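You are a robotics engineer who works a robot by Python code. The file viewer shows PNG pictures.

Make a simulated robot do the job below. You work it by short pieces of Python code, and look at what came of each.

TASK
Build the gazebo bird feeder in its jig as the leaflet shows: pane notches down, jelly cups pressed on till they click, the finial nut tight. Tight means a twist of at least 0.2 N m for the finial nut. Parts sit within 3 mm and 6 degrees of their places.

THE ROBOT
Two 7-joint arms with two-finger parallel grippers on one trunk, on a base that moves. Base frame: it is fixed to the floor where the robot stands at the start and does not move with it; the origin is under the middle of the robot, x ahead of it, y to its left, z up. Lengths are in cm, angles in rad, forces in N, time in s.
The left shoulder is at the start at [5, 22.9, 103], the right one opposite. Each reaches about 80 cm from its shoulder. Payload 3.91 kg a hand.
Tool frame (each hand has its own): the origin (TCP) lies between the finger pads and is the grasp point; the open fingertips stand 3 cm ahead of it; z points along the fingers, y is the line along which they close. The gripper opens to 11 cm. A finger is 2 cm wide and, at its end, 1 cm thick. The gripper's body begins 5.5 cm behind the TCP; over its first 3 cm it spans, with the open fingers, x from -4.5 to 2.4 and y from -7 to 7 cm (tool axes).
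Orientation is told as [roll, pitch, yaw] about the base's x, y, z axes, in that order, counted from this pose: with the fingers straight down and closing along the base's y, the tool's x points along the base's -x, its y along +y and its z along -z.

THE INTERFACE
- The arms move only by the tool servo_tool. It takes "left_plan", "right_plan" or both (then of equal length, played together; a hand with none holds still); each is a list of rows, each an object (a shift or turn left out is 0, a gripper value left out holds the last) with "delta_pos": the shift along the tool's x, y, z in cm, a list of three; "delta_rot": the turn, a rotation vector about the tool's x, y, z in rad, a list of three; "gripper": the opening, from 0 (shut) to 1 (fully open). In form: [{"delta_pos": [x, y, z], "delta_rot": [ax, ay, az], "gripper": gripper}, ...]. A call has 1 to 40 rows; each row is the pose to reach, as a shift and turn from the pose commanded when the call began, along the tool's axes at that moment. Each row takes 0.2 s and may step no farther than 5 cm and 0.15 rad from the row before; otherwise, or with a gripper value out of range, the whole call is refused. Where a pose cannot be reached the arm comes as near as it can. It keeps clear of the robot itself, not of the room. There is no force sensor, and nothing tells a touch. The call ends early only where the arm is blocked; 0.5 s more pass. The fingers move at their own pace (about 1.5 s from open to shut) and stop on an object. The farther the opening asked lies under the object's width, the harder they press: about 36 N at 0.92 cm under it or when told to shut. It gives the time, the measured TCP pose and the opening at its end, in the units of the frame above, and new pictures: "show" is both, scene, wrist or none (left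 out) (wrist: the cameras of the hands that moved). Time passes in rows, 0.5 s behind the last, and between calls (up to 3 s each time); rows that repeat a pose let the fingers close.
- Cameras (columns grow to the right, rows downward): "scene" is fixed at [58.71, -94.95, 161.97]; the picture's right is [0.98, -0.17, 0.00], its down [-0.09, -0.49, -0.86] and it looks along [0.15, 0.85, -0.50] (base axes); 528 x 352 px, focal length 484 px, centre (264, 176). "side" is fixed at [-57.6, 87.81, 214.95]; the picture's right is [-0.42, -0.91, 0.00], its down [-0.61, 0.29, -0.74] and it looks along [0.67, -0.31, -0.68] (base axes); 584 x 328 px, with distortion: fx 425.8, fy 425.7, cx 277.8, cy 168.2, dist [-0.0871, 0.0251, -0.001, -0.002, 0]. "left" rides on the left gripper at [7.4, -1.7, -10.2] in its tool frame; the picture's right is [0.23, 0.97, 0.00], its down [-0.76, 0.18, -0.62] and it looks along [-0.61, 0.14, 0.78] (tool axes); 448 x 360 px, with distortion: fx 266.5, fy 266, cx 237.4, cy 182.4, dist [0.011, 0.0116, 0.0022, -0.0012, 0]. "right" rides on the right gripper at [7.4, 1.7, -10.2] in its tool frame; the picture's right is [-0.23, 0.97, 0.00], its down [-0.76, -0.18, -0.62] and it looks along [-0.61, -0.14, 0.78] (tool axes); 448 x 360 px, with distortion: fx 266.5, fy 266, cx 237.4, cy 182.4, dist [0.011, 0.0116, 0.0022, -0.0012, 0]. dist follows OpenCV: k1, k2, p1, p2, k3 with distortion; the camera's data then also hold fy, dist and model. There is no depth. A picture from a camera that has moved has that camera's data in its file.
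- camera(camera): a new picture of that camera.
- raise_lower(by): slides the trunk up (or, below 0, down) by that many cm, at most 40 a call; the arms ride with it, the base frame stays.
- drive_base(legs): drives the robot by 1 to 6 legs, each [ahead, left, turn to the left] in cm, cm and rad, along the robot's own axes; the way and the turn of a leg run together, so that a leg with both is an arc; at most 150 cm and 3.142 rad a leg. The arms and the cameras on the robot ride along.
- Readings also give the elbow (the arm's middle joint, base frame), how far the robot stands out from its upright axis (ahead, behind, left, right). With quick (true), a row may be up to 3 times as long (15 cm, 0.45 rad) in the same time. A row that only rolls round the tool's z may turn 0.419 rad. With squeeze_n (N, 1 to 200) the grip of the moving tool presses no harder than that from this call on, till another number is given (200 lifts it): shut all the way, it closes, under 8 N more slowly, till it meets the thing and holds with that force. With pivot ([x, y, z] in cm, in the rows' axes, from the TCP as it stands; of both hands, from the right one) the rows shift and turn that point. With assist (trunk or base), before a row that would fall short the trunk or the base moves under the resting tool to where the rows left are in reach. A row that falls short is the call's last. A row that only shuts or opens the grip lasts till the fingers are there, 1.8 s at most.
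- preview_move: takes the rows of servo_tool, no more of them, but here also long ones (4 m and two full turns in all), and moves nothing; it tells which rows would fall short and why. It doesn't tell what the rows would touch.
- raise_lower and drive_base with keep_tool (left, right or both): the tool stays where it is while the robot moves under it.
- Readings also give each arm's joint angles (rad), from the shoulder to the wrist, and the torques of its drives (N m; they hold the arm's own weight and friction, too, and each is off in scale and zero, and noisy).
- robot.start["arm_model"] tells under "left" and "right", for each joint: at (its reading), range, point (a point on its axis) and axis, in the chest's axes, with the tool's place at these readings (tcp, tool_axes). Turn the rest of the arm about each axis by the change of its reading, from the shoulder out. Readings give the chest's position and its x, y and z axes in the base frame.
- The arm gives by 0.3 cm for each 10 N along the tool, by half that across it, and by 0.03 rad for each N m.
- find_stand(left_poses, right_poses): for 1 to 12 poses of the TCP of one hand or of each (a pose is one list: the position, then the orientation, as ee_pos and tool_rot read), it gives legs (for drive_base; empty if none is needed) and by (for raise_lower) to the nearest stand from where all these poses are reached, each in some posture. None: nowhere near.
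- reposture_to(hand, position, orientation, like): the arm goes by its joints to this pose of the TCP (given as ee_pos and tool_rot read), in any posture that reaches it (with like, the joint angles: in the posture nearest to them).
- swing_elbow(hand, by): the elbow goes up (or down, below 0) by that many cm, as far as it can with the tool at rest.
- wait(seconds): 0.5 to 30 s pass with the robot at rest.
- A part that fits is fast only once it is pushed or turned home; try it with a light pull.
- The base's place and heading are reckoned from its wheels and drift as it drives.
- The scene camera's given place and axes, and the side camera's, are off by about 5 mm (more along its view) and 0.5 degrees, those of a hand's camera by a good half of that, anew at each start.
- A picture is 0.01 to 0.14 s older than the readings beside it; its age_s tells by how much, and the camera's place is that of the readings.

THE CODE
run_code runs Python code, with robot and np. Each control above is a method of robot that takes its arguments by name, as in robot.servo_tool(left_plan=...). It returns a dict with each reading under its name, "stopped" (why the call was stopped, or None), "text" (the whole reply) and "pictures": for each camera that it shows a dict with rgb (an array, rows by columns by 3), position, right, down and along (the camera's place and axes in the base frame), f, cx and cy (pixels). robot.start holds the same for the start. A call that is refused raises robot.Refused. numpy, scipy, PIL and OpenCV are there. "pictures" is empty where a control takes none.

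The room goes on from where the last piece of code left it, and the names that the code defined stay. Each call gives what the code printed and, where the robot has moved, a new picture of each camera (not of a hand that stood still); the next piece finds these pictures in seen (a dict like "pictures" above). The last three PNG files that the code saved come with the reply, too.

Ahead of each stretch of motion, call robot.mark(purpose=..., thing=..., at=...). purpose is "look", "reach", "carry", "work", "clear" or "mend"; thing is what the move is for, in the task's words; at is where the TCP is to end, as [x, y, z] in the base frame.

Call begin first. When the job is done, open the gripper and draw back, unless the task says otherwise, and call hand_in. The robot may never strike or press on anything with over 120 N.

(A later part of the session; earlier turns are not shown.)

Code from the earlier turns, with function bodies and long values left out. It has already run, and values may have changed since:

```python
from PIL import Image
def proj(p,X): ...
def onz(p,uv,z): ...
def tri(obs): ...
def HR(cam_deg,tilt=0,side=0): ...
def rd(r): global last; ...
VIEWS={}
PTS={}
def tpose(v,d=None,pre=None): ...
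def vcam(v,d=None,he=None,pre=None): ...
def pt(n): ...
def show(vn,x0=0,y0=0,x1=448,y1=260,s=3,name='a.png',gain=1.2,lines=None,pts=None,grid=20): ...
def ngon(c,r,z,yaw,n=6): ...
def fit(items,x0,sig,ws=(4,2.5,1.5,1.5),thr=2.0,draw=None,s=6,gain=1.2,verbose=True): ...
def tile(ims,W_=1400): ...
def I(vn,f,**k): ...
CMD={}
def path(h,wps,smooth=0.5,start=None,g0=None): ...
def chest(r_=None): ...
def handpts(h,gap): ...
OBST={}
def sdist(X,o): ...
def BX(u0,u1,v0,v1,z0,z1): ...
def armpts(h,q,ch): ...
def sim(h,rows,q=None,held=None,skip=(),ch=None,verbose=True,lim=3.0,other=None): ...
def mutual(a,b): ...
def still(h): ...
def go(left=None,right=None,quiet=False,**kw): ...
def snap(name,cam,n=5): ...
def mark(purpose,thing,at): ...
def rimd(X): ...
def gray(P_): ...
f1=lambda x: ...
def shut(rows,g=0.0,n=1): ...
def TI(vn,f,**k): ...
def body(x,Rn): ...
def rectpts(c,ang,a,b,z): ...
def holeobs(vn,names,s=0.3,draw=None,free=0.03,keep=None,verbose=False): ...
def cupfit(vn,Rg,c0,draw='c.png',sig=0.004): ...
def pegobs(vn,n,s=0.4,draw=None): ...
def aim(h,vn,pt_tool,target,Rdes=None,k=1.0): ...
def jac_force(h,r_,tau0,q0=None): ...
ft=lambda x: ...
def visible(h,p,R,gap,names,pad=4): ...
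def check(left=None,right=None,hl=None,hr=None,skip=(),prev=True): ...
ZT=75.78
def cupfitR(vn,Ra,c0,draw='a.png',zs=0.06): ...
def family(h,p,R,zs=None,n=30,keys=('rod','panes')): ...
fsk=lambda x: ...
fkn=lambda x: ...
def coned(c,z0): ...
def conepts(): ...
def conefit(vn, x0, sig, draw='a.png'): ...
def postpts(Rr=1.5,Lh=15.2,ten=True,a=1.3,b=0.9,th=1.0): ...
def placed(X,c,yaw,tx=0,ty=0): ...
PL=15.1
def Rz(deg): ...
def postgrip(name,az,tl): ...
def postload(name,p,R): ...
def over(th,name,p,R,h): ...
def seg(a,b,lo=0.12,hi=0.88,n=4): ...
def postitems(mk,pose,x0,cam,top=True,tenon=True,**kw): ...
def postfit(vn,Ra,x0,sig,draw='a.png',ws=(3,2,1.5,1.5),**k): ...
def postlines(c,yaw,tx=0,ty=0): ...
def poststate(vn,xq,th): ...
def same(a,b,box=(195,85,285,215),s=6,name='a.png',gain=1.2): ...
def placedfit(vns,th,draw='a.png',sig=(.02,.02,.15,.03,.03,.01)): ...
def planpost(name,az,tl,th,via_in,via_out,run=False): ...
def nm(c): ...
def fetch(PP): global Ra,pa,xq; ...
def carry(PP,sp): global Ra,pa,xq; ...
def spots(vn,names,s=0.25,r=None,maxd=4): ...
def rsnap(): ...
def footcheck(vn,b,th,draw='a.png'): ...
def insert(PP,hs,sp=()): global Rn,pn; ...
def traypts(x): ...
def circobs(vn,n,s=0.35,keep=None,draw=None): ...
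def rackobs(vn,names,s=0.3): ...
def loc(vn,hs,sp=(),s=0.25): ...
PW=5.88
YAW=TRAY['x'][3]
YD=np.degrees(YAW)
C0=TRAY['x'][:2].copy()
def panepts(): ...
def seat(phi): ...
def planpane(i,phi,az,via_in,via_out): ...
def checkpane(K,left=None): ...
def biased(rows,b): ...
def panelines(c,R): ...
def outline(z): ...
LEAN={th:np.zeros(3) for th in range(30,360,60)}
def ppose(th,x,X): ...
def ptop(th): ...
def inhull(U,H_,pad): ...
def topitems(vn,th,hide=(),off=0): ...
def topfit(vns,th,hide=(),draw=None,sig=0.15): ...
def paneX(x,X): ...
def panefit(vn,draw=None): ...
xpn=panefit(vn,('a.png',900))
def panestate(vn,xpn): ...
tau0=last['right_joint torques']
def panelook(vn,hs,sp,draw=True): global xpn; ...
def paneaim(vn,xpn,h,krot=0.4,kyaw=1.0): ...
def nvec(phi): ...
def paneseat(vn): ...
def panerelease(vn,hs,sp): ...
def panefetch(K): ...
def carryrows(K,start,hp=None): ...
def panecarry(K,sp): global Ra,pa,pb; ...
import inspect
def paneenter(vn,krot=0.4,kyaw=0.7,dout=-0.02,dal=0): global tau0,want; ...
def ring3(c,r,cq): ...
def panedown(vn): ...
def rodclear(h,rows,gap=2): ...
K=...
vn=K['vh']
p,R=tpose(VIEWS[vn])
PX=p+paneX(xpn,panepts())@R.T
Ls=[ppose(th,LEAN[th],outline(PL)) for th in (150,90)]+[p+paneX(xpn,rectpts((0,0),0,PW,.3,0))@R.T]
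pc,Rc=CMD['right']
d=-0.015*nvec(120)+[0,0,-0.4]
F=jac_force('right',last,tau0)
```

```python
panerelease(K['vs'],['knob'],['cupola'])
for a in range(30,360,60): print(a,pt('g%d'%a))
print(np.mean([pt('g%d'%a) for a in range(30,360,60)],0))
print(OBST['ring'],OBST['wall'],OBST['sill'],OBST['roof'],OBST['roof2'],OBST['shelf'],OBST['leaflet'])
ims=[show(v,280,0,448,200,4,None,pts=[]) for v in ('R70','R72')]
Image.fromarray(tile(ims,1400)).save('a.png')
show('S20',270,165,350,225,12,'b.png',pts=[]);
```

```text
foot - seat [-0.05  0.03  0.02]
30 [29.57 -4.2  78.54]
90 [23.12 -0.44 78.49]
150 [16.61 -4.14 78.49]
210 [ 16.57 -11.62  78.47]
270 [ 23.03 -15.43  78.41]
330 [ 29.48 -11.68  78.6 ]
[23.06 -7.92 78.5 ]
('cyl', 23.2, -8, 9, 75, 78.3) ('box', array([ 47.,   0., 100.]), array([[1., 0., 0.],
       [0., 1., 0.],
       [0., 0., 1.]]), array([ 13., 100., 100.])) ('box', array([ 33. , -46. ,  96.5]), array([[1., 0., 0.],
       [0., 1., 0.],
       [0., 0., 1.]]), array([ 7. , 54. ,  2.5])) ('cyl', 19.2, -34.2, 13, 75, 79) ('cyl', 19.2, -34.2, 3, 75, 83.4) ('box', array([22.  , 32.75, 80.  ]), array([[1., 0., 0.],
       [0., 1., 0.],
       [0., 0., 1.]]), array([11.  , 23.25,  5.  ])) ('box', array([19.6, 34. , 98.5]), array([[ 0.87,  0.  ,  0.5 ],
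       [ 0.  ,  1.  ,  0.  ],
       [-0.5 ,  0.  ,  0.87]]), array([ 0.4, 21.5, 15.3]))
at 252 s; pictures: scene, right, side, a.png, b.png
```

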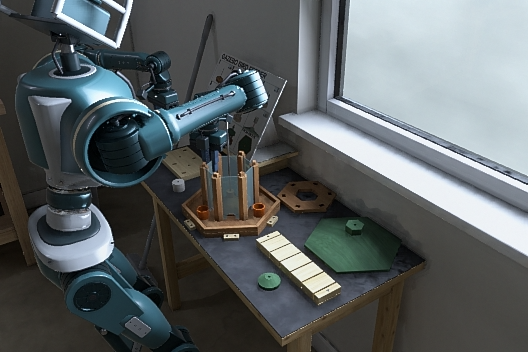

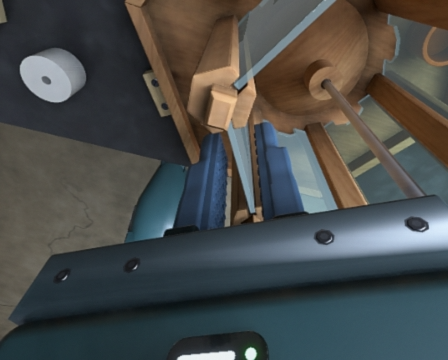

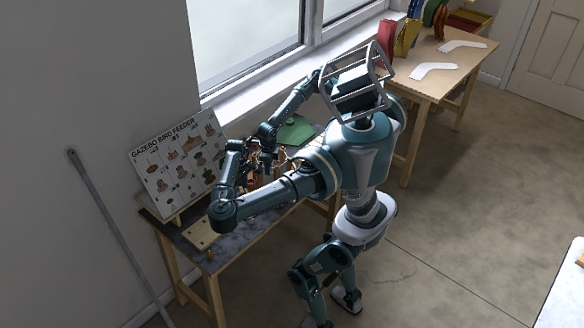

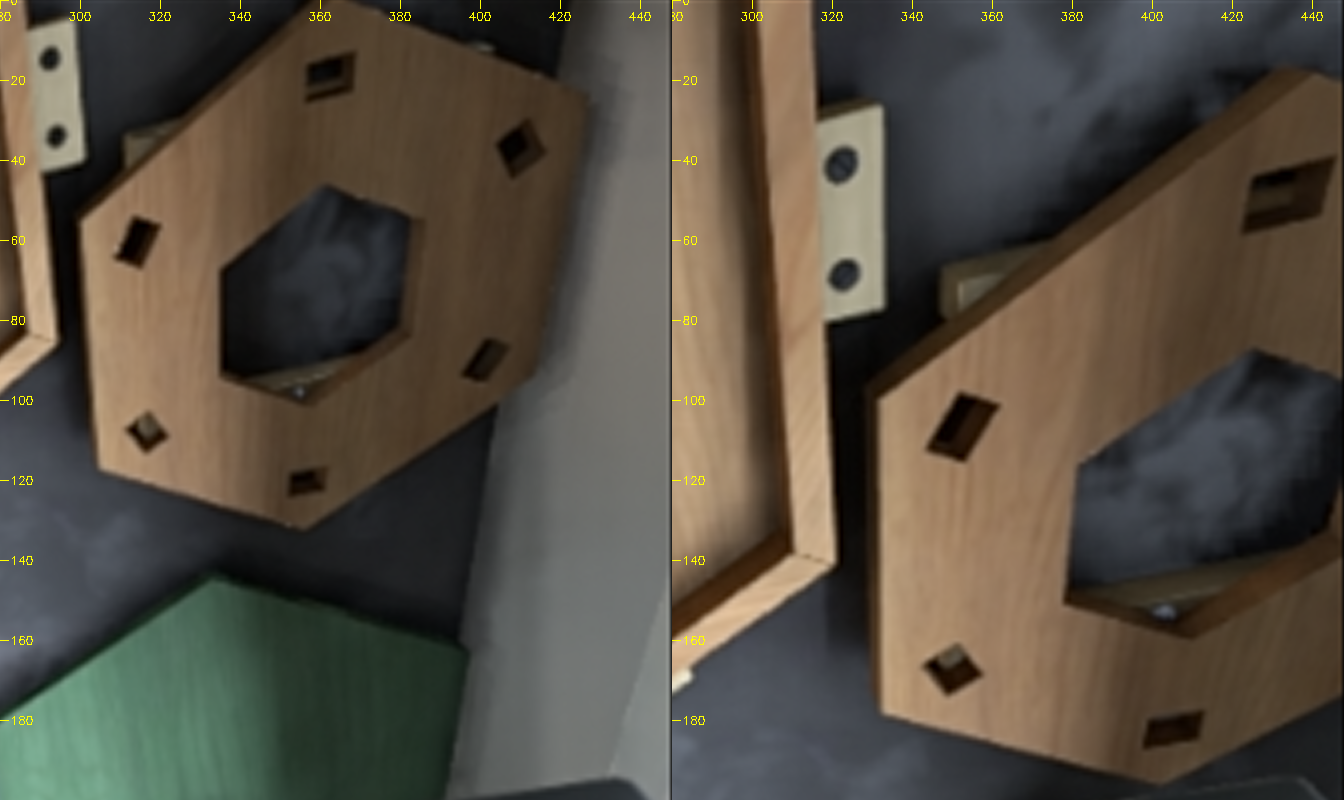

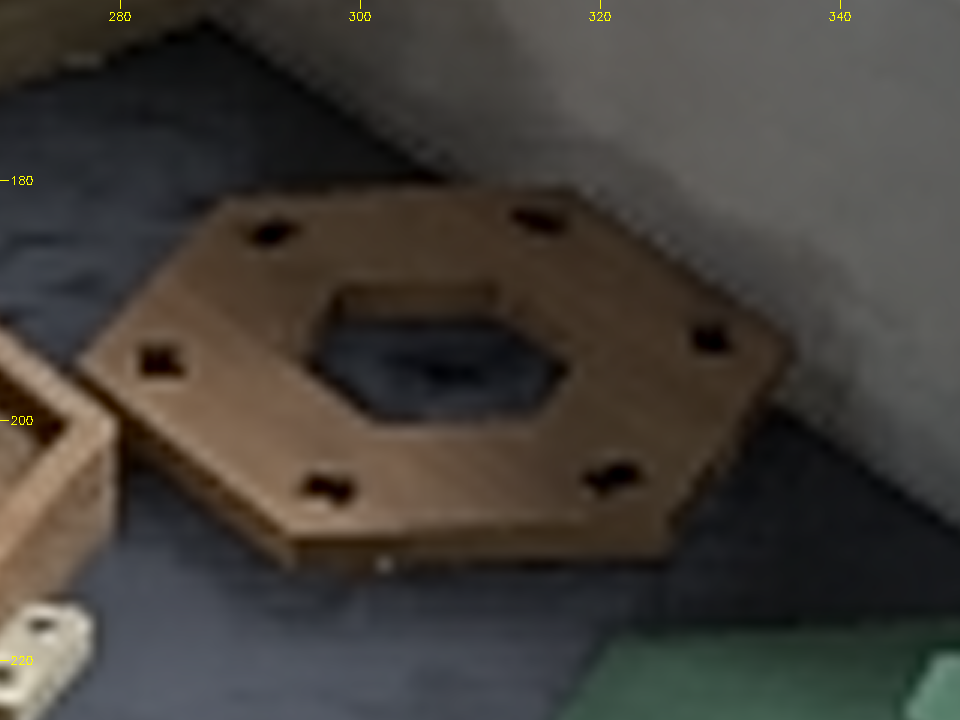

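```python
gv=[vn for vn in VIEWS if VIEWS[vn]['cam'] in('left','right') and len(visible(VIEWS[vn]['cam'],*tpose(VIEWS[vn]),VIEWS[vn]['gap'],['g%d'%a for a in range(30,360,60)]))>=3]
print([(v,np.round(tpose(VIEWS[v])[0]).tolist(),len(visible(VIEWS[v]['cam'],*tpose(VIEWS[v]),VIEWS[v]['gap'],['g%d'%a for a in range(30,360,60)]))) for v in gv])
print(ngon((0,0),1,0,0))
ims=[show('R72',335,45,385,95,10,None,pts=[],gain=2.2),show('R72',375,125,425,175,10,None,pts=[],gain=2.2),show('R70',380,0,430,50,10,None,pts=[],gain=2.2),show('R70',295,10,345,60,10,None,pts=[],gain=2.2),show('R74',398,0,448,50,10,None,pts=[],gain=1.6),show('R74',398,50,448,100,10,None,pts=[],gain=1.6)]
Image.fromarray(tile(ims,1500)).save('a.png')
```

```text
[('L2', [-1.0, 32.0, 120.0], 3), ('R2', [-1.0, -9.0, 119.0], 6), ('L32', [6.0, -2.0, 94.0], 3), ('L33', [6.0, -3.0, 92.0], 3), ('L34', [6.0, -3.0, 92.0], 3), ('L35', [6.0, -3.0, 92.0], 3), ('L38', [-1.0, -6.0, 93.0], 4), ('L40', [-0.0, -7.0, 92.0], 4), ('L41', [-1.0, -7.0, 92.0], 4), ('R70', [6.0, 1.0, 110.0], 6), ('R71', [6.0, 1.0, 108.0], 6), ('R72', [6.0, 1.0, 93.0], 4)]
[[ 1.    0.    0.  ]
 [ 0.5   0.87  0.  ]
 [-0.5   0.87  0.  ]
 [-1.    0.    0.  ]
 [-0.5  -0.87  0.  ]
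 [ 0.5  -0.87  0.  ]
 [ 1.   -0.    0.  ]]
at 252 s; pictures: a.png
```

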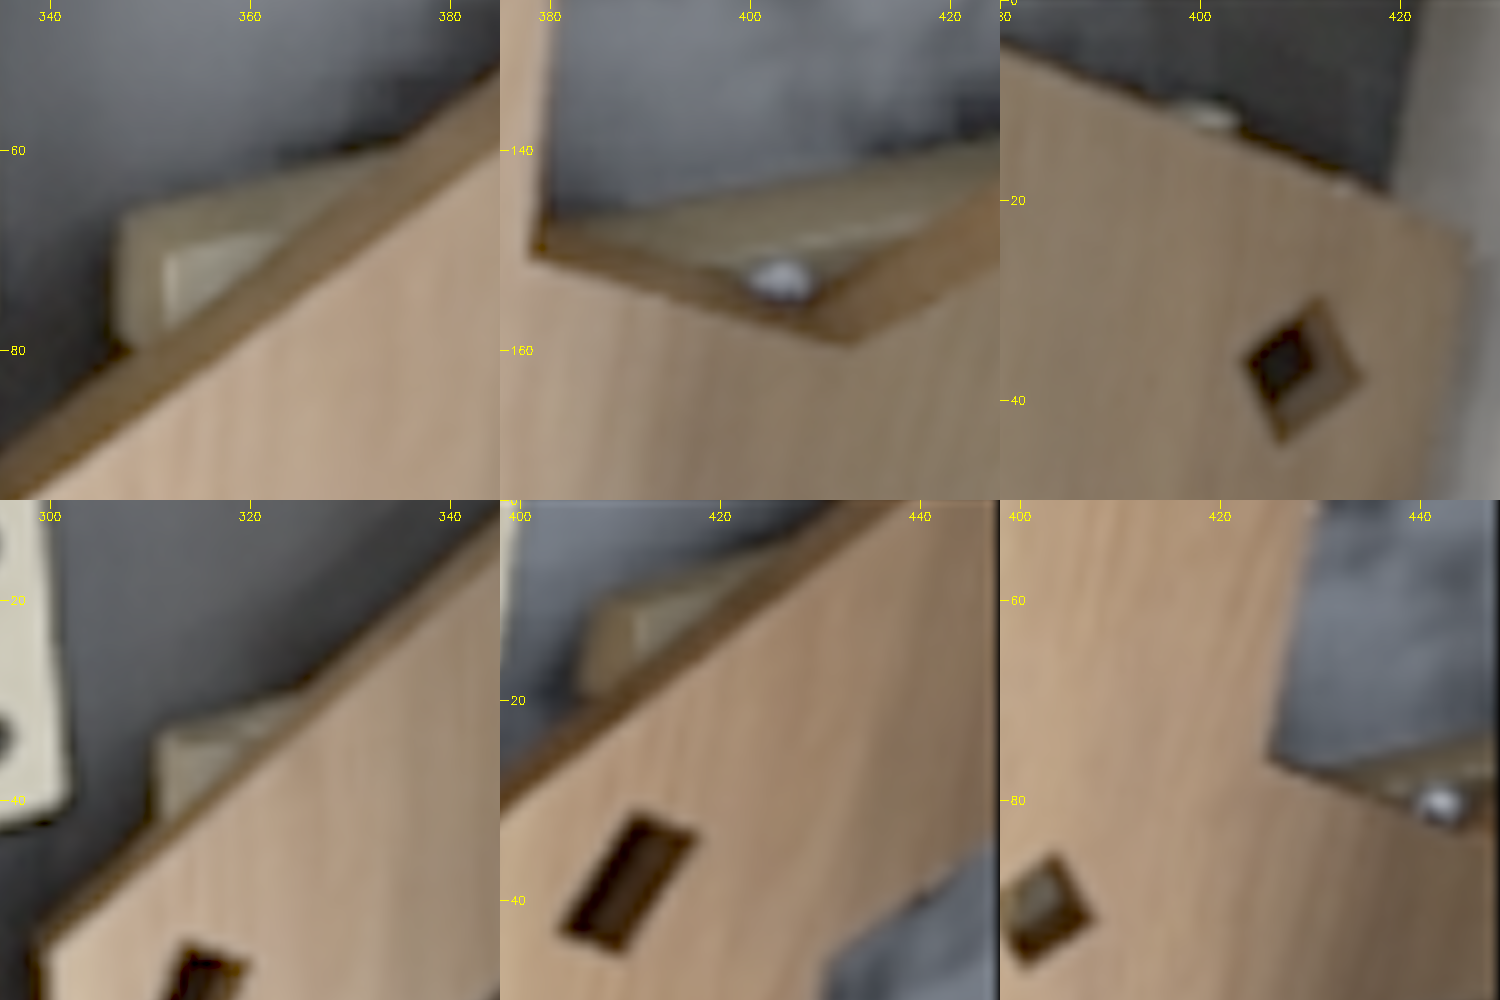

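```python
def rhex(x,r,z): return ngon((x[0],x[1]),r,z,x[2]+np.pi/6)
def ringitems(vn,outs,ins,obot=(),ibot=(),holes=()):
    its=[]
    for i in outs: its.append(I(vn,lambda x,i=i:seg(*rhex(x,x[4],x[3])[i:i+2],.1,.9,8),line=True,thr=2))
    for i in ins: its.append(I(vn,lambda x,i=i:seg(*rhex(x,x[5],x[3])[i:i+2],.1,.9,6),line=True,thr=2))
    for i in obot: its.append(I(vn,lambda x,i=i:seg(*rhex(x,x[4],x[3]-x[6])[i:i+2],.1,.9,8),line=True,thr=2))
    for i in ibot: its.append(I(vn,lambda x,i=i:seg(*rhex(x,x[5],x[3]-x[6])[i:i+2],.2,.8,6),line=True,thr=2))
    for i in holes: its.append(I(vn,lambda x,i=i:rectpts(rhex(x,x[7],0)[i][:2],x[2]+np.pi/6+i*np.pi/3+np.pi/2,x[8],x[9],x[3]),thr=2))
    return its
# edge i runs from the corner at 30+60i to 90+60i
x0=[23.06,-7.92,YAW,78.48,9.5,3.9,1.2,7.5,1.5,1.1]
its=ringitems('R70',[0,2,3,4,5],range(6),ibot=[4,5],holes=range(6))+ringitems('R71',[0,2,3,4,5],range(6),ibot=[4,5],holes=range(6))+ringitems('R72',[1,2,3],[1,2,3],obot=[1,2],ibot=[3,4],holes=[2,3,4])+ringitems('R2',range(6),range(6),holes=range(6))
xr=fit(its,x0,[.2,.2,.02,.2,.5,.5,.4,.1,.2,.2],ws=(3,2,1.5,1.2),draw='a.png',s=4)
```

```text
fit [23.055, -7.901, -0.008, 78.545, 9.768, 4.188, 1.132, 7.477, 1.558, 1.149] +- [0.011, 0.011, 0.001, 0.022, 0.007, 0.008, 0.018, 0.008, 0.015, 0.013] n/mad [(33, 0.1), (33, 0.22), (29, 0.05), (37, 0.09), (12, 0.19), (14, 0.14), (18, 0.08), (15, 0.14), (13, 0.05), (17, 0.14), (15, 0.15), (10, 0.22), (11, 0.1), (28, 0.09), (30, 0.13), (26, 0.11), (21, 0.09), (21, 0.11), (24, 0.06), (37, 0.22), (34, 0.19), (29, 0.08), (38, 0.05), (10, 0.4), (15, 0.09), (19, 0.06), (15, 0.16), (13, 0.06), (17, 0.03), (13, 0.31), (11, 0.12), (12, 0.1), (29, 0.13), (31, 0.07), (27, 0.11), (22, 0.06), (22, 0.07), (25, 0.08), (73, 0.22), (42, 0.05), (37, 0.05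), (28, 0.19), (19, 0.2), (18, 0.12), (67, 0.07), (0, 0), (11, 0.29), (15, 0.18), (37, 0.08), (28, 0.16), (29, 0.14), (21, 0.07), (22, 0.22), (26, 0.14), (21, 0.15), (19, 0.15), (22, 0.53), (9, 0.1), (8, 0.19), (10, 0.04), (9, 0.21), (5, 0.25), (3, 0.08), (14, 0.08), (15, 0.05), (17, 0.07), (16, 0.1), (14, 0.11), (14, 0.1)]
at 252 s; pictures: a.png
```

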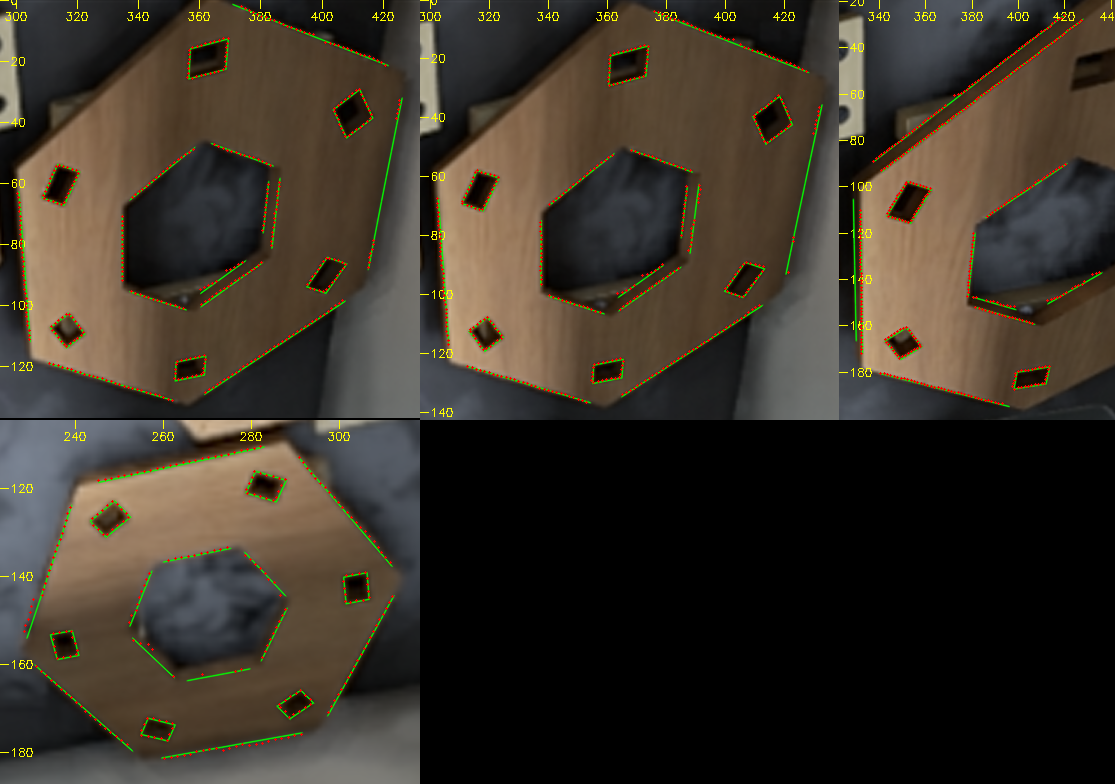

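```python
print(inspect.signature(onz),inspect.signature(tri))
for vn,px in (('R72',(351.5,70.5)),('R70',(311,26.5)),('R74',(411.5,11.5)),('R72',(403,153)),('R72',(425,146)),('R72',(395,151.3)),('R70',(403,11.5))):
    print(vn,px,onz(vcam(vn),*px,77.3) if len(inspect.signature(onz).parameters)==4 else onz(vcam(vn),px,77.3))
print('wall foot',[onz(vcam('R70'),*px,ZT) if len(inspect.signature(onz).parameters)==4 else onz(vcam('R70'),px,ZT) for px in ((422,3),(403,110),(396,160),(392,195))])
def boxl(o):
    _,c,R,hh=o; S=np.array([[a,b,d] for a in(-1,1) for b in(-1,1) for d in(-1,1)])*hh; X=c+S@R.T
    return [seg(X[i],X[j],0,1,30) for i in range(8) for j in range(i) if bin(i^j).count('1')==1]
snap('S21','scene',4); snap('D21','side',4)
a=show('S21',250,80,528,280,4,None,pts=[],lines=boxl(OBST['sill'])); b=show('D21',170,20,400,180,4,None,pts=[],lines=boxl(OBST['sill']))
Image.fromarray(tile([a,b],1200)).save('a.png')
Hp=handpts('right',6); print(Hp.min(0),Hp.max(0)); 
for z0 in range(3,-20,-1):
    m=(Hp[:,2]<=z0+.01)&(Hp[:,2]>z0-1); 
    if m.any(): print(z0,Hp[m].min(0)[:2],Hp[m].max(0)[:2])
```

```text
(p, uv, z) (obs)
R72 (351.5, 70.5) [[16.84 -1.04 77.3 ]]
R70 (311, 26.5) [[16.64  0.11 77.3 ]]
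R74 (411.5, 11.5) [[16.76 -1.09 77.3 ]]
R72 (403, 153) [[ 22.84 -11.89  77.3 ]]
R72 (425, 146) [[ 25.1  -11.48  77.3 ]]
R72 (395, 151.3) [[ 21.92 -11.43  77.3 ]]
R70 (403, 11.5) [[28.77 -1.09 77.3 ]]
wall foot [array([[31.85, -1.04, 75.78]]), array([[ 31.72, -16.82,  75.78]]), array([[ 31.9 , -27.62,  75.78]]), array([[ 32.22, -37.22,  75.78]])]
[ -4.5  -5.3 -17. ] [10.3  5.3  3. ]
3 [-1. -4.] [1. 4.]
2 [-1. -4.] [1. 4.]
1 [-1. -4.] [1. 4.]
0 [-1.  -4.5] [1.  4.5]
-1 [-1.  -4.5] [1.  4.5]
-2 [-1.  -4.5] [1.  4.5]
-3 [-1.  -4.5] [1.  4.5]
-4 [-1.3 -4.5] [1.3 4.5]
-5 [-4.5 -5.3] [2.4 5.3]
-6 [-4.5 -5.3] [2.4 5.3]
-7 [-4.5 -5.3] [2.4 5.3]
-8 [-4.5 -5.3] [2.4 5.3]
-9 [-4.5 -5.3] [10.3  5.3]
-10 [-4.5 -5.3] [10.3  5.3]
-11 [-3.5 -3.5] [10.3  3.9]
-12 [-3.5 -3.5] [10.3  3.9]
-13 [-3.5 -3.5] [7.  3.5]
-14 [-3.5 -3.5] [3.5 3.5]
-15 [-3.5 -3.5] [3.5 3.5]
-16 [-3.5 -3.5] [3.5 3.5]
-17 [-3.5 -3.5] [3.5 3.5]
at 252 s; pictures: a.png
```

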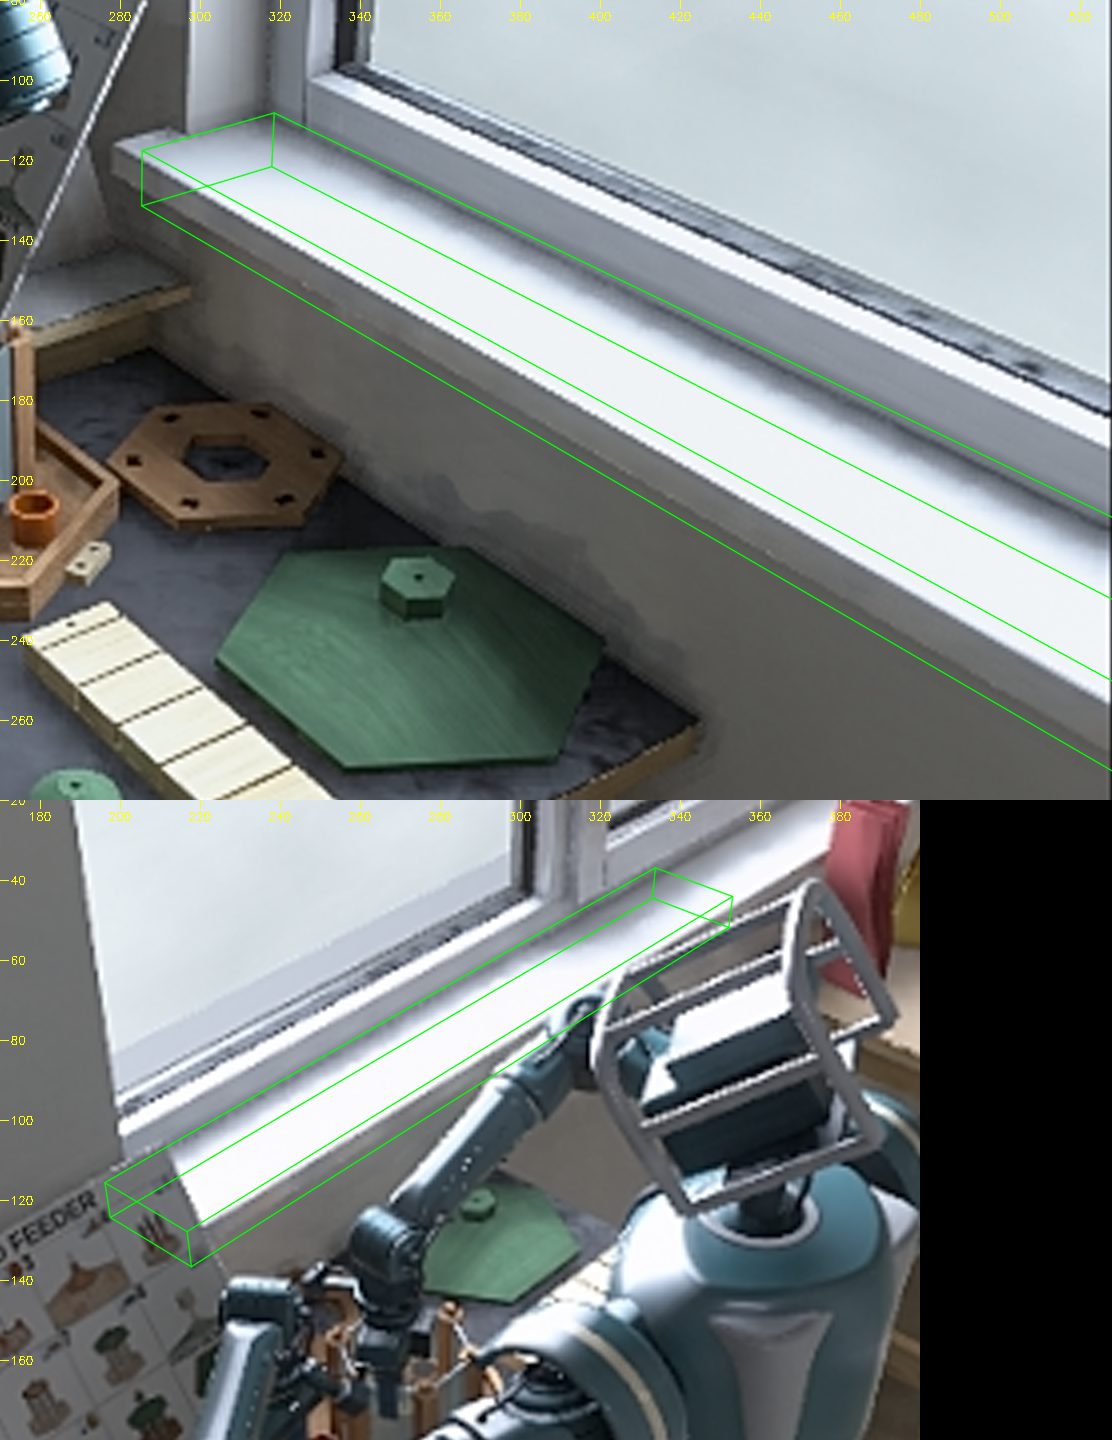

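```python
for vn,pxs in (('S21',[(300,128.5),(400,183.5),(520,251.5)]),('D21',[(230,121.5),(260,103),(290,84.5)])):
    print(vn,vcam(vn)['position'])
    for z in (96,99,102): print('  z',z,[np.round(onz(vcam(vn),px,z)[0][:2],1).tolist() for px in pxs])
for z in (93,96,99,102): print('R70',z,[np.round(onz(vcam('R70'),px,z)[0][:2],1).tolist() for px in ((447,140),(435,190))])
show('R70',380,60,448,200,6,'a.png',pts=[],gain=1.5)
RC0=np.array([xr[0],xr[1],77.9]); RYAW=xr[2]
def ringgrip(phi,az,tilt,c=RC0,yaw=RYAW,zt=1.7):
    R=HR(az+np.degrees(yaw),tilt); n=np.array([np.cos(np.radians(phi)+yaw),np.sin(np.radians(phi)+yaw),0])
    return c+6.05*n-R[:,2]*zt,R
for phi,az,tilt in ((240,-30,-30),(180,90,-30),(180,-90,-30),(240,-30,0),(240,150,-30)):
    p,R=ringgrip(phi,az,tilt); print('--',phi,az,tilt,p)
    sim('right',[(p,R,6.2/11)],skip=('ring',))
    p,R=ringgrip(phi,az,tilt,np.r_[C0[:2],93.3]); sim('right',[(p,R,4.84/11)])
```

```text
S21 [ -61.33 -111.16  162.13]
  z 96 [[28.7, 3.5], [28.8, -39.6], [28.3, -73.6]]
  z 99 [[24.6, -1.7], [24.8, -42.8], [24.3, -75.4]]
  z 102 [[20.5, -6.9], [20.7, -46.1], [20.2, -77.1]]
D21 [-94.16 102.82 214.34]
  z 96 [[28.0, -1.8], [27.9, -22.0], [27.9, -44.7]]
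  z 99 [[24.9, 0.9], [24.8, -18.9], [24.8, -41.0]]
  z 102 [[21.8, 3.5], [21.7, -15.7], [21.7, -37.3]]
R70 93 [[27.8, -12.0], [28.1, -19.8]]
R70 96 [[25.6, -9.7], [25.9, -16.7]]
R70 99 [[23.4, -7.5], [23.7, -13.5]]
R70 102 [[21.2, -5.2], [21.4, -10.4]]
-- 240 -30 -30 [ 19.26 -12.69  79.37]
right 1 rows; ik err 0.01@0 margin(joint,row) (9, 0, 0) q [ 1.43  0.05 -2.31  0.94 -1.88  0.89  1.78] elbow [ -7. -24. 114.] 
   near: {'table/hand': (0.5, 0), 'P330/arm': (1.4, 0)}
right 1 rows; ik err 0.00@0 margin(joint,row) (9, 0, 0) q [ 1.96 -0.01 -2.19  2.01 -1.79  1.27  2.55] elbow [ -8. -22. 130.] 
   near: {'rod/hand': (1.4, 0), 'P270/hand': (1.5, 0), 'P210/hand': (1.5, 0), 'K240/hand': (1.8, 0)}
-- 180 90 -30 [17.   -8.7  79.37]
right 1 rows; ik err 0.00@0 margin(joint,row) (9, 0, 0) q [ 1.19  0.19 -1.69  0.59 -1.06  1.   -1.41] elbow [ -9. -28. 108.] 
   near: {'tray/hand': (-0.4, 0), 'table/hand': (0.5, 0)}
right 1 rows; ik err 0.01@0 margin(joint,row) (9, 0, 0) q [ 1.73  0.48 -2.04  2.04 -1.59  0.63 -0.05] elbow [ -9. -37. 123.] 
   near: {'rod/hand': (1.5, 0), 'P210/hand': (1.5, 0), 'P150/hand': (1.5, 0), 'K180/hand': (1.8, 0)}
-- 180 -90 -30 [17.01 -7.   79.37]
right 1 rows; ik err 4.71@0 margin(joint,row) (9, 0, 0) q [ 1.18 -0.39 -2.38  0.08 -1.38  1.42  2.18] elbow [-12. -11. 108.] 
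   near: {'rod/arm': (0.8, 0), 'tray/hand': (-0.4, 0), 'table/hand': (0.5, 0), 'P330/arm': (1.0, 0), 'P30/arm': (2.7, 0), 'K300/arm': (2.9, 0), 'K0/arm': (2.5, 0)}
right 1 rows; ik err 0.38@0 margin(joint,row) (9, 0, 0) q [ 2.05 -0.4  -2.32  1.49 -0.92  1.31  3.  ] elbow [-12. -10. 131.] 
   near: {'rod/hand': (1.3, 0), 'P210/hand': (1.5, 0), 'P150/hand': (1.5, 0), 'K180/hand': (1.8, 0)}
-- 240 -30 0 [ 19.99 -13.12  79.6 ]
right 1 rows; ik err 1.10@0 margin(joint,row) (9, 0, 0) q [ 1.21 -0.19 -2.01  0.03 -1.18  1.22  0.7 ] elbow [ -9. -16. 108.] 
   near: {'table/hand': (0.9, 0), 'sill/hand': (1.4, 0), 'sill/arm': (3.0, 0)}
right 1 rows; ik err 0.00@0 margin(joint,row) (9, 0, 0) q [ 1.88  0.27 -2.1   1.86 -1.39  1.08  1.99] elbow [ -8. -30. 128.] 
   near: {'rod/hand': (0.5, 0), 'P270/hand': (1.9, 0), 'P210/hand': (1.9, 0), 'K240/hand': (1.8, 0)}
-- 240 150 -30 [ 20.72 -13.55  79.37]
right 1 rows; ik err 11.11@0 margin(joint,row) (9, 0, 0) q [ 1.22 -0.1  -1.74  0.03 -1.12  1.55 -2.6 ] elbow [ -9. -19. 109.] 
   near: {'table/hand': (0.5, 0), 'wall/hand': (2.8, 0), 'sill/hand': (-1.3, 0), 'sill/arm': (1.9, 0)}
right 1 rows; ik err 0.00@0 margin(joint,row) (9, 0, 0) q [ 1.49  0.44 -1.73  1.56 -1.11  1.36 -1.59] elbow [ -9. -35. 117.] 
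   near: {'rod/hand': (1.5, 0), 'P270/hand': (1.5, 0), 'P210/hand': (1.5, 0), 'K240/hand': (1.8, 0)}
at 252 s; pictures: a.png
```

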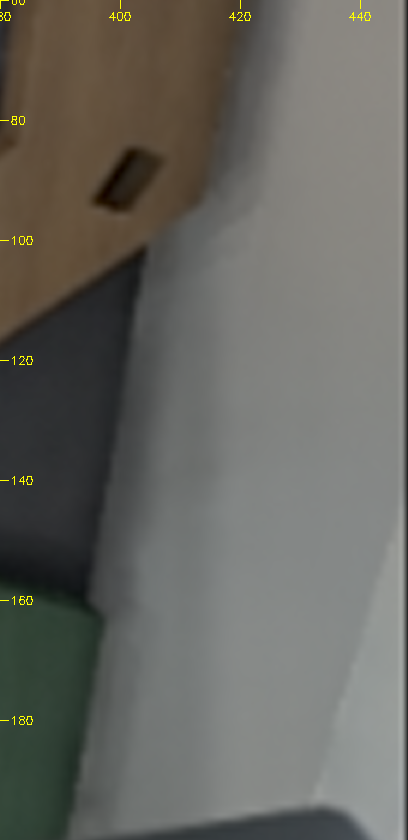

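```python
OBST['sill']=('box',np.array([32.75,-46,96.5]),np.eye(3),np.array([7.25,54,2.5])); OBST['wall']=('box',np.array([45.3,0,100.]),np.eye(3),np.array([13.,100,100]))
OBST['bat1']=('box',np.array([22.8,-13.05,76.55]),Rz(YD),np.array([6,1.6,.77])); OBST['bat2']=('box',np.array([22.8,-2.75,76.55]),Rz(YD),np.array([6,1.6,.77]))
def ringgrip(phi,az,tilt,c=RC0,yaw=RYAW,zt=2.35,s=0.05):
    R=HR(az+np.degrees(yaw),tilt); n=np.array([np.cos(np.radians(phi)+yaw),np.sin(np.radians(phi)+yaw),0]); t=np.array([np.cos(np.radians(az)+yaw),np.sin(np.radians(az)+yaw),0])
    return c+6.05*n-R[:,2]*zt+s*t,R
gpR,RgR=ringgrip(240,-30,-30); print(gpR)
for th in range(30,360,60): PTS['t%d'%th]=ptop(th)+[0,0,1]
pc=CMD['right'][0]
def visrows(h,rows,names):
    for i,(p,R,g) in enumerate(rows):
        try: v=visible(h,p,R,g*11,names,14)
        except Exception as e: v=str(e)
        print(i,np.round(p,1),v)
rA=path('right',[(pc+[0,0,6],None,dict(v=12)),((-4,7.5,107),HR(25,-5),dict(gap=3)),((-1,3,112),HR(5,-15),dict(gap=6.2)),((7,-7,110),HR(-20,-25)),((15,-12.5,98),RgR),(gpR+[-0.6,0.3,5],None),(gpR,None,dict(v=7))])
check(right=rA,skip=('ring',)); print(rodclear('right',rA,6))
visrows('right',rA,['t%d'%th for th in range(30,360,60)])
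```

```text
[ 19.02 -12.55  79.94]
right 25 rows; ik err 0.01@0 margin(joint,row) (0.27, 3, 24) q [ 1.44  0.06 -2.3   0.97 -1.89  0.9   1.79] elbow [ -7. -24. 114.] 
   near: {'rod/hand': (0.7, 1), 'P90/hand': (1.5, 2), 'P150/hand': (1.3, 1), 'K180/hand': (2.9, 0), 'K120/hand': (0.6, 1), 'sill/hand': (2.5, 22), 'P330/arm': (1.4, 24), 'bat1/hand': (0.6, 24), 'table/hand': (1.1, 24)}
   arms apart (10.4, 4)
   preview every row is in reach
[0.7, 0.7, 0.7, 0.9, 2.1, 1.9, 1.2, 0.7, 2.1, 2.6, 4.4, 6.8, 6.5, 7.2, 7.9, 9.5, 9.2, 9.7, 10.4, 10.9, 11.3, 11.4, 11.6, 11.7, 11.7]
0 [-3.3  6.5 93.2] {'t90': [215, 103]}
1 [-3.3  6.5 94.5] {'t90': [217, 91]}
2 [-3.3  6.5 96.7] {'t90': [220, 75]}
3 [-3.4  6.7 99.6] {'t90': [225, 60], 't210': [342, 188]}
4 [ -3.7   7.  103. ] {'t90': [232, 50], 't210': [338, 165], 't270': [426, 104]}
5 [ -3.6   6.9 106.2] {'t90': [230, 51], 't210': [332, 149], 't270': [405, 88]}
6 [ -3.    6.  108.6] {'t90': [218, 65], 't150': [250, 138], 't270': [381, 82]}
7 [ -1.9   4.4 110.3] {'t30': [241, 10], 't90': [204, 88], 't150': [242, 149], 't270': [355, 85], 't330': [325, 11]}
8 [ -0.5   2.4 111.3] {'t30': [215, 45], 't90': [191, 117], 't150': [233, 169], 't270': [331, 98], 't330': [291, 37]}
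9 [  1.5  -0.1 111.4] {'t30': [193, 87], 't150': [226, 197], 't210': [286, 183], 't330': [262, 70]}
10 [  3.8  -3.  110.8] {'t330': [240, 109]}
11 [  6.   -5.6 109.9] {'t270': [284, 183], 't330': [228, 148]}
12 [  8.2  -7.7 108. ] {'t330': [223, 185]}
13 [ 10.2  -9.2 105.2] {'t330': [221, 221]}
14 [ 12.2 -10.6 102.2] {}
15 [ 14.1 -11.7  99.1] {}
16 [ 15.5 -12.3  95.7] {}
17 [ 16.6 -12.4  92. ] {}
18 [ 17.5 -12.3  88.3] {}
19 [ 18.2 -12.3  85.4] {}
20 [ 18.6 -12.3  83.5] {}
21 [ 18.8 -12.4  82.1] {}
22 [ 18.9 -12.5  80.9] {}
23 [ 19.  -12.5  80.2] {}
24 [ 19.  -12.5  79.9] {}
at 252 s; pictures: scene, side
```

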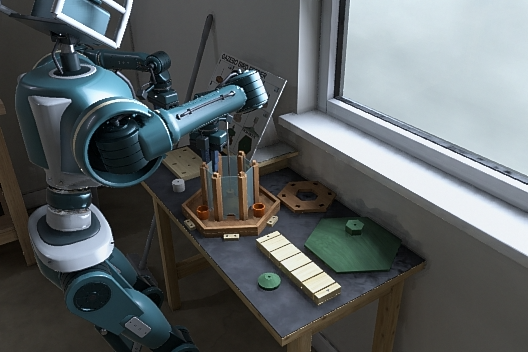

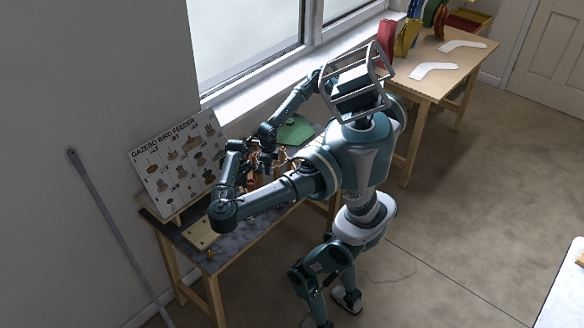

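```python
import itertools
res=[]; names=['t%d'%th for th in range(30,360,60)]
for u,v,z,az,tl in itertools.product((-4,-3,-2,-1,0,1),(0,1,2,3,4),(113,),(-10,0,10,20),(-15,-10,-5)):
    p=np.array([u,v,z],float); R=HR(az,tl)
    for pad in (18,14,10,6):
        vv=visible('right',p,R,6.2,names,pad)
        if len(vv)==6 and min(x[1] for x in vv.values())>18: res.append((pad,u,v,z,az,tl,vv)); break
res.sort(key=lambda r:-r[0]); 
for r in res[:14]: print(r)
```

```text
(18, -2, 0, 113, 10, -15, {'t30': [200, 27], 't90': [173, 96], 't150': [210, 151], 't210': [272, 149], 't270': [308, 90], 't330': [274, 27]})
(18, -1, 0, 113, 10, -10, {'t30': [195, 19], 't90': [169, 90], 't150': [208, 145], 't210': [269, 143], 't270': [305, 84], 't330': [272, 19]})
(18, 1, 0, 113, 10, -5, {'t30': [192, 23], 't90': [167, 94], 't150': [206, 146], 't210': [266, 144], 't270': [302, 87], 't330': [269, 23]})
(18, 1, 1, 113, 10, -5, {'t30': [202, 23], 't90': [176, 93], 't150': [214, 146], 't210': [274, 143], 't270': [312, 87], 't330': [279, 22]})
(14, -2, 0, 113, 0, -15, {'t30': [188, 38], 't90': [173, 109], 't150': [218, 157], 't210': [278, 145], 't270': [304, 80], 't330': [259, 23]})
(14, -2, 1, 113, 10, -15, {'t30': [210, 27], 't90': [182, 95], 't150': [218, 151], 't210': [280, 149], 't270': [317, 90], 't330': [284, 26]})
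(14, -2, 2, 113, 20, -15, {'t30': [235, 21], 't90': [193, 85], 't150': [220, 146], 't210': [281, 155], 't270': [327, 104], 't330': [307, 36]})
(14, -1, 0, 113, 0, -15, {'t30': [191, 49], 't90': [176, 118], 't150': [220, 164], 't210': [279, 152], 't270': [305, 89], 't330': [261, 34]})
(14, 0, 0, 113, 0, -10, {'t30': [187, 41], 't90': [174, 112], 't150': [219, 158], 't210': [278, 146], 't270': [305, 83], 't330': [260, 26]})
(14, 0, 0, 113, 10, -10, {'t30': [197, 31], 't90': [171, 99], 't150': [209, 152], 't210': [269, 150], 't270': [305, 94], 't330': [272, 30]})
(14, 0, 1, 113, 10, -10, {'t30': [206, 30], 't90': [179, 99], 't150': [217, 152], 't210': [277, 150], 't270': [314, 93], 't330': [282, 30]})
(14, 0, 3, 113, 20, -10, {'t30': [238, 26], 't90': [196, 89], 't150': [223, 149], 't210': [283, 157], 't270': [329, 108], 't330': [311, 41]})
(14, 1, 0, 113, 0, -10, {'t30': [190, 52], 't90': [177, 120], 't150': [221, 165], 't210': [279, 153], 't270': [305, 92], 't330': [262, 38]})
(14, 1, 0, 113, 0, -5, {'t30': [184, 34], 't90': [172, 106], 't150': [218, 151], 't210': [277, 139], 't270': [304, 76], 't330': [259, 19]})
at 252 s; pictures: none, as the robot has not moved
```

```python
look=(np.array([0,0.5,113.]),HR(8,-9))
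rA=path('right',[(pc+[0,0,6],None,dict(v=12)),((-4.2,7.8,108),HR(27,-2),dict(gap=3)),((-2.8,5,112.5),HR(18,-6),dict(gap=5)),(*look,dict(gap=6.2))])
a,b=check(right=rA); print(rodclear('right',rA,6))
rB=path('right',[((7.5,-7.5,110.5),HR(-15,-22)),((15,-12.5,98),RgR),(gpR+[-0.6,0.3,4],None)],start=rA[-1][:2],g0=6.2/11)
sim('right',rB,q=b[-1][0],skip=('ring',)); print(rodclear('right',rB,6))
if min(rodclear('right',rA,6)[3:])>0.8:
    mark('reach','top ring',gpR); go(right=rA); vT=nm('R'); snap(vT,'right',8)
    al=['c60','c180','c300','knob','k1','k2','cap','cupola','sh1','r1']+['j%d'%i for i in range(1,9)]+['g%d'%a for a in range(30,360,60)]
    vis=visible('right',*tpose(VIEWS[vT]),6.2,al); print(vis); show(vT,name='b.png',pts=[pt(n) for n in vis])
```

```text
right 10 rows; ik err 0.01@9 margin(joint,row) (0.4, 2, 3) q [ 2.11  0.23 -1.8   1.7  -1.21  1.38  1.25] elbow [-11. -29. 135.] 
   near: {'rod/hand': (0.7, 1), 'P90/hand': (1.5, 1), 'P150/hand': (1.3, 1), 'K180/hand': (2.9, 0), 'K120/hand': (0.6, 1)}
   arms apart (10.2, 4)
   preview every row is in reach
[0.7, 0.7, 0.7, 1.0, 2.3, 2.4, 1.5, 2.9, 4.1, 3.8]
right 14 rows; ik err 0.01@13 margin(joint,row) (0.3, 3, 13) q [ 1.54  0.11 -2.27  1.12 -1.89  0.97  1.82] elbow [ -6. -26. 118.] 
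   near: {'rod/hand': (2.8, 1)}
[3.4, 2.7, 3.9, 6.8, 7.7, 7.7, 8.2, 9.1, 9.3, 9.4, 10.0, 10.6, 10.9, 11.1]
t 254.8 right at [ -0.02   0.68 113.01] err [-0.02  0.18  0.01] [ 4.  2. -1.] gap 6.16 q [ 2.11  0.22 -1.79  1.69 -1.2   1.38  1.26] chest z 119.51
{'c60': [185, 46], 'c180': [248, 136], 'c300': [301, 35], 'knob': [243, 80], 'k1': [375, 61], 'cupola': [126, 132], 'r1': [53, 82], 'j1': [159, 38], 'j2': [163, 22], 'j5': [328, 23], 'j8': [321, 105]}
at 255 s; pictures: scene, right, side, b.png
```

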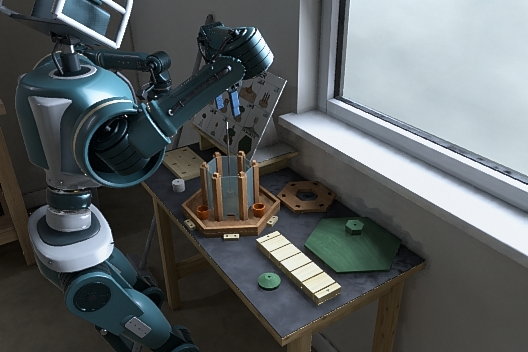

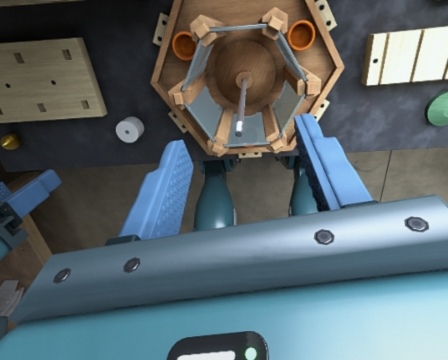

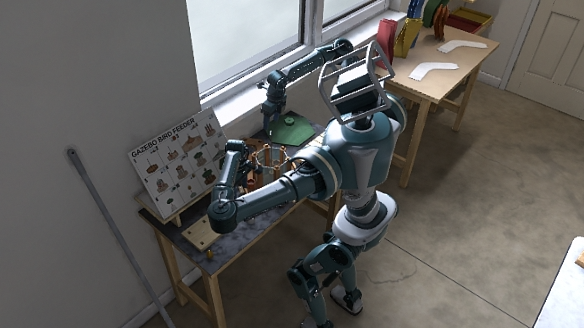

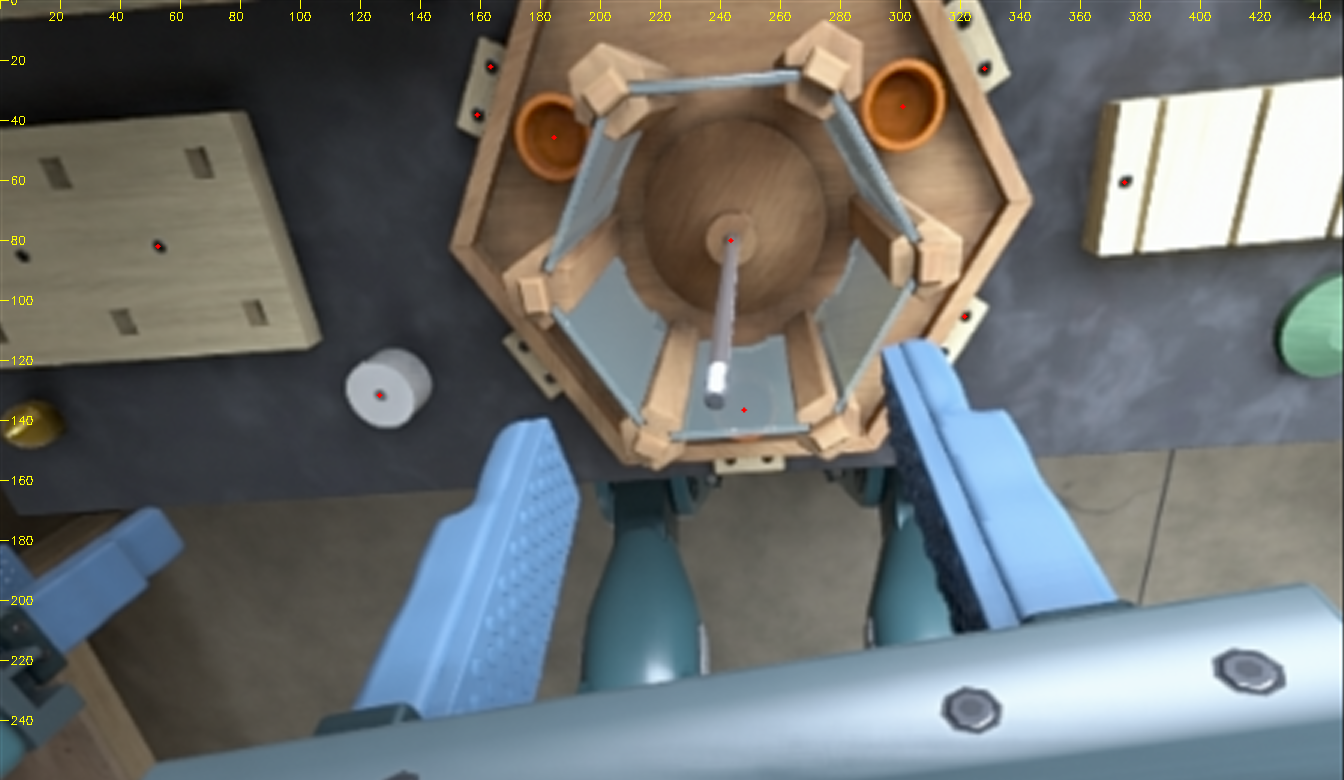

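```python
loc(vT,['c60','c300'],['k1','cupola','r1','j1','j2','j5','j8'])
print({k:np.round(v,2).tolist() for k,v in LEAN.items()})
L0={}
for th in range(30,360,60):
    LEAN[th]=np.zeros(3); topfit([vT],th,sig=0.12); topfit([vT],th,sig=0.12); L0[th]=LEAN[th].copy()
ims=[]
for th in range(30,360,60):
    c=proj(vcam(vT),ptop(th)[None])[0].astype(int); x0,y0=c[0]-19,max(c[1]-19,0)
    Ls=[ppose(th,LEAN[th],outline(PL)),ppose(th,LEAN[th],rectpts((0,0),0,1.08,.68,PL+1))]
    ims.append(np.vstack([show(vT,x0,y0,x0+38,y0+38,11,None,pts=[],grid=10),show(vT,x0,y0,x0+38,y0+38,11,None,pts=[],grid=10,lines=Ls)]))
Image.fromarray(tile(ims,1300)).save('a.png')
```

```text
{30: [0.3, -0.02, 0.0], 90: [0.14, 0.04, 0.01], 150: [-0.02, 0.03, 0.0], 210: [0.05, -0.01, -0.02], 270: [0.23, -0.12, -0.01], 330: [0.0, -0.07, -0.0]}
post 30 top offset [ 0.01 -0.05  0.01]
post 30 top offset [ 0.01 -0.05  0.02]
post 90 top offset [ 0.04 -0.09  0.  ]
post 90 top offset [ 0.05 -0.1   0.  ]
post 150 top offset [-0.02  0.02 -0.  ]
post 150 top offset [-0.02  0.02 -0.  ]
post 210 top offset [0.07 0.02 0.01]
post 210 top offset [0.06 0.03 0.01]
post 270 top offset [ 0.05  0.   -0.  ]
post 270 top offset [ 0.05  0.01 -0.  ]
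post 330 top offset [0.   0.04 0.  ]
post 330 top offset [0.   0.04 0.  ]
at 255 s; pictures: a.png
```

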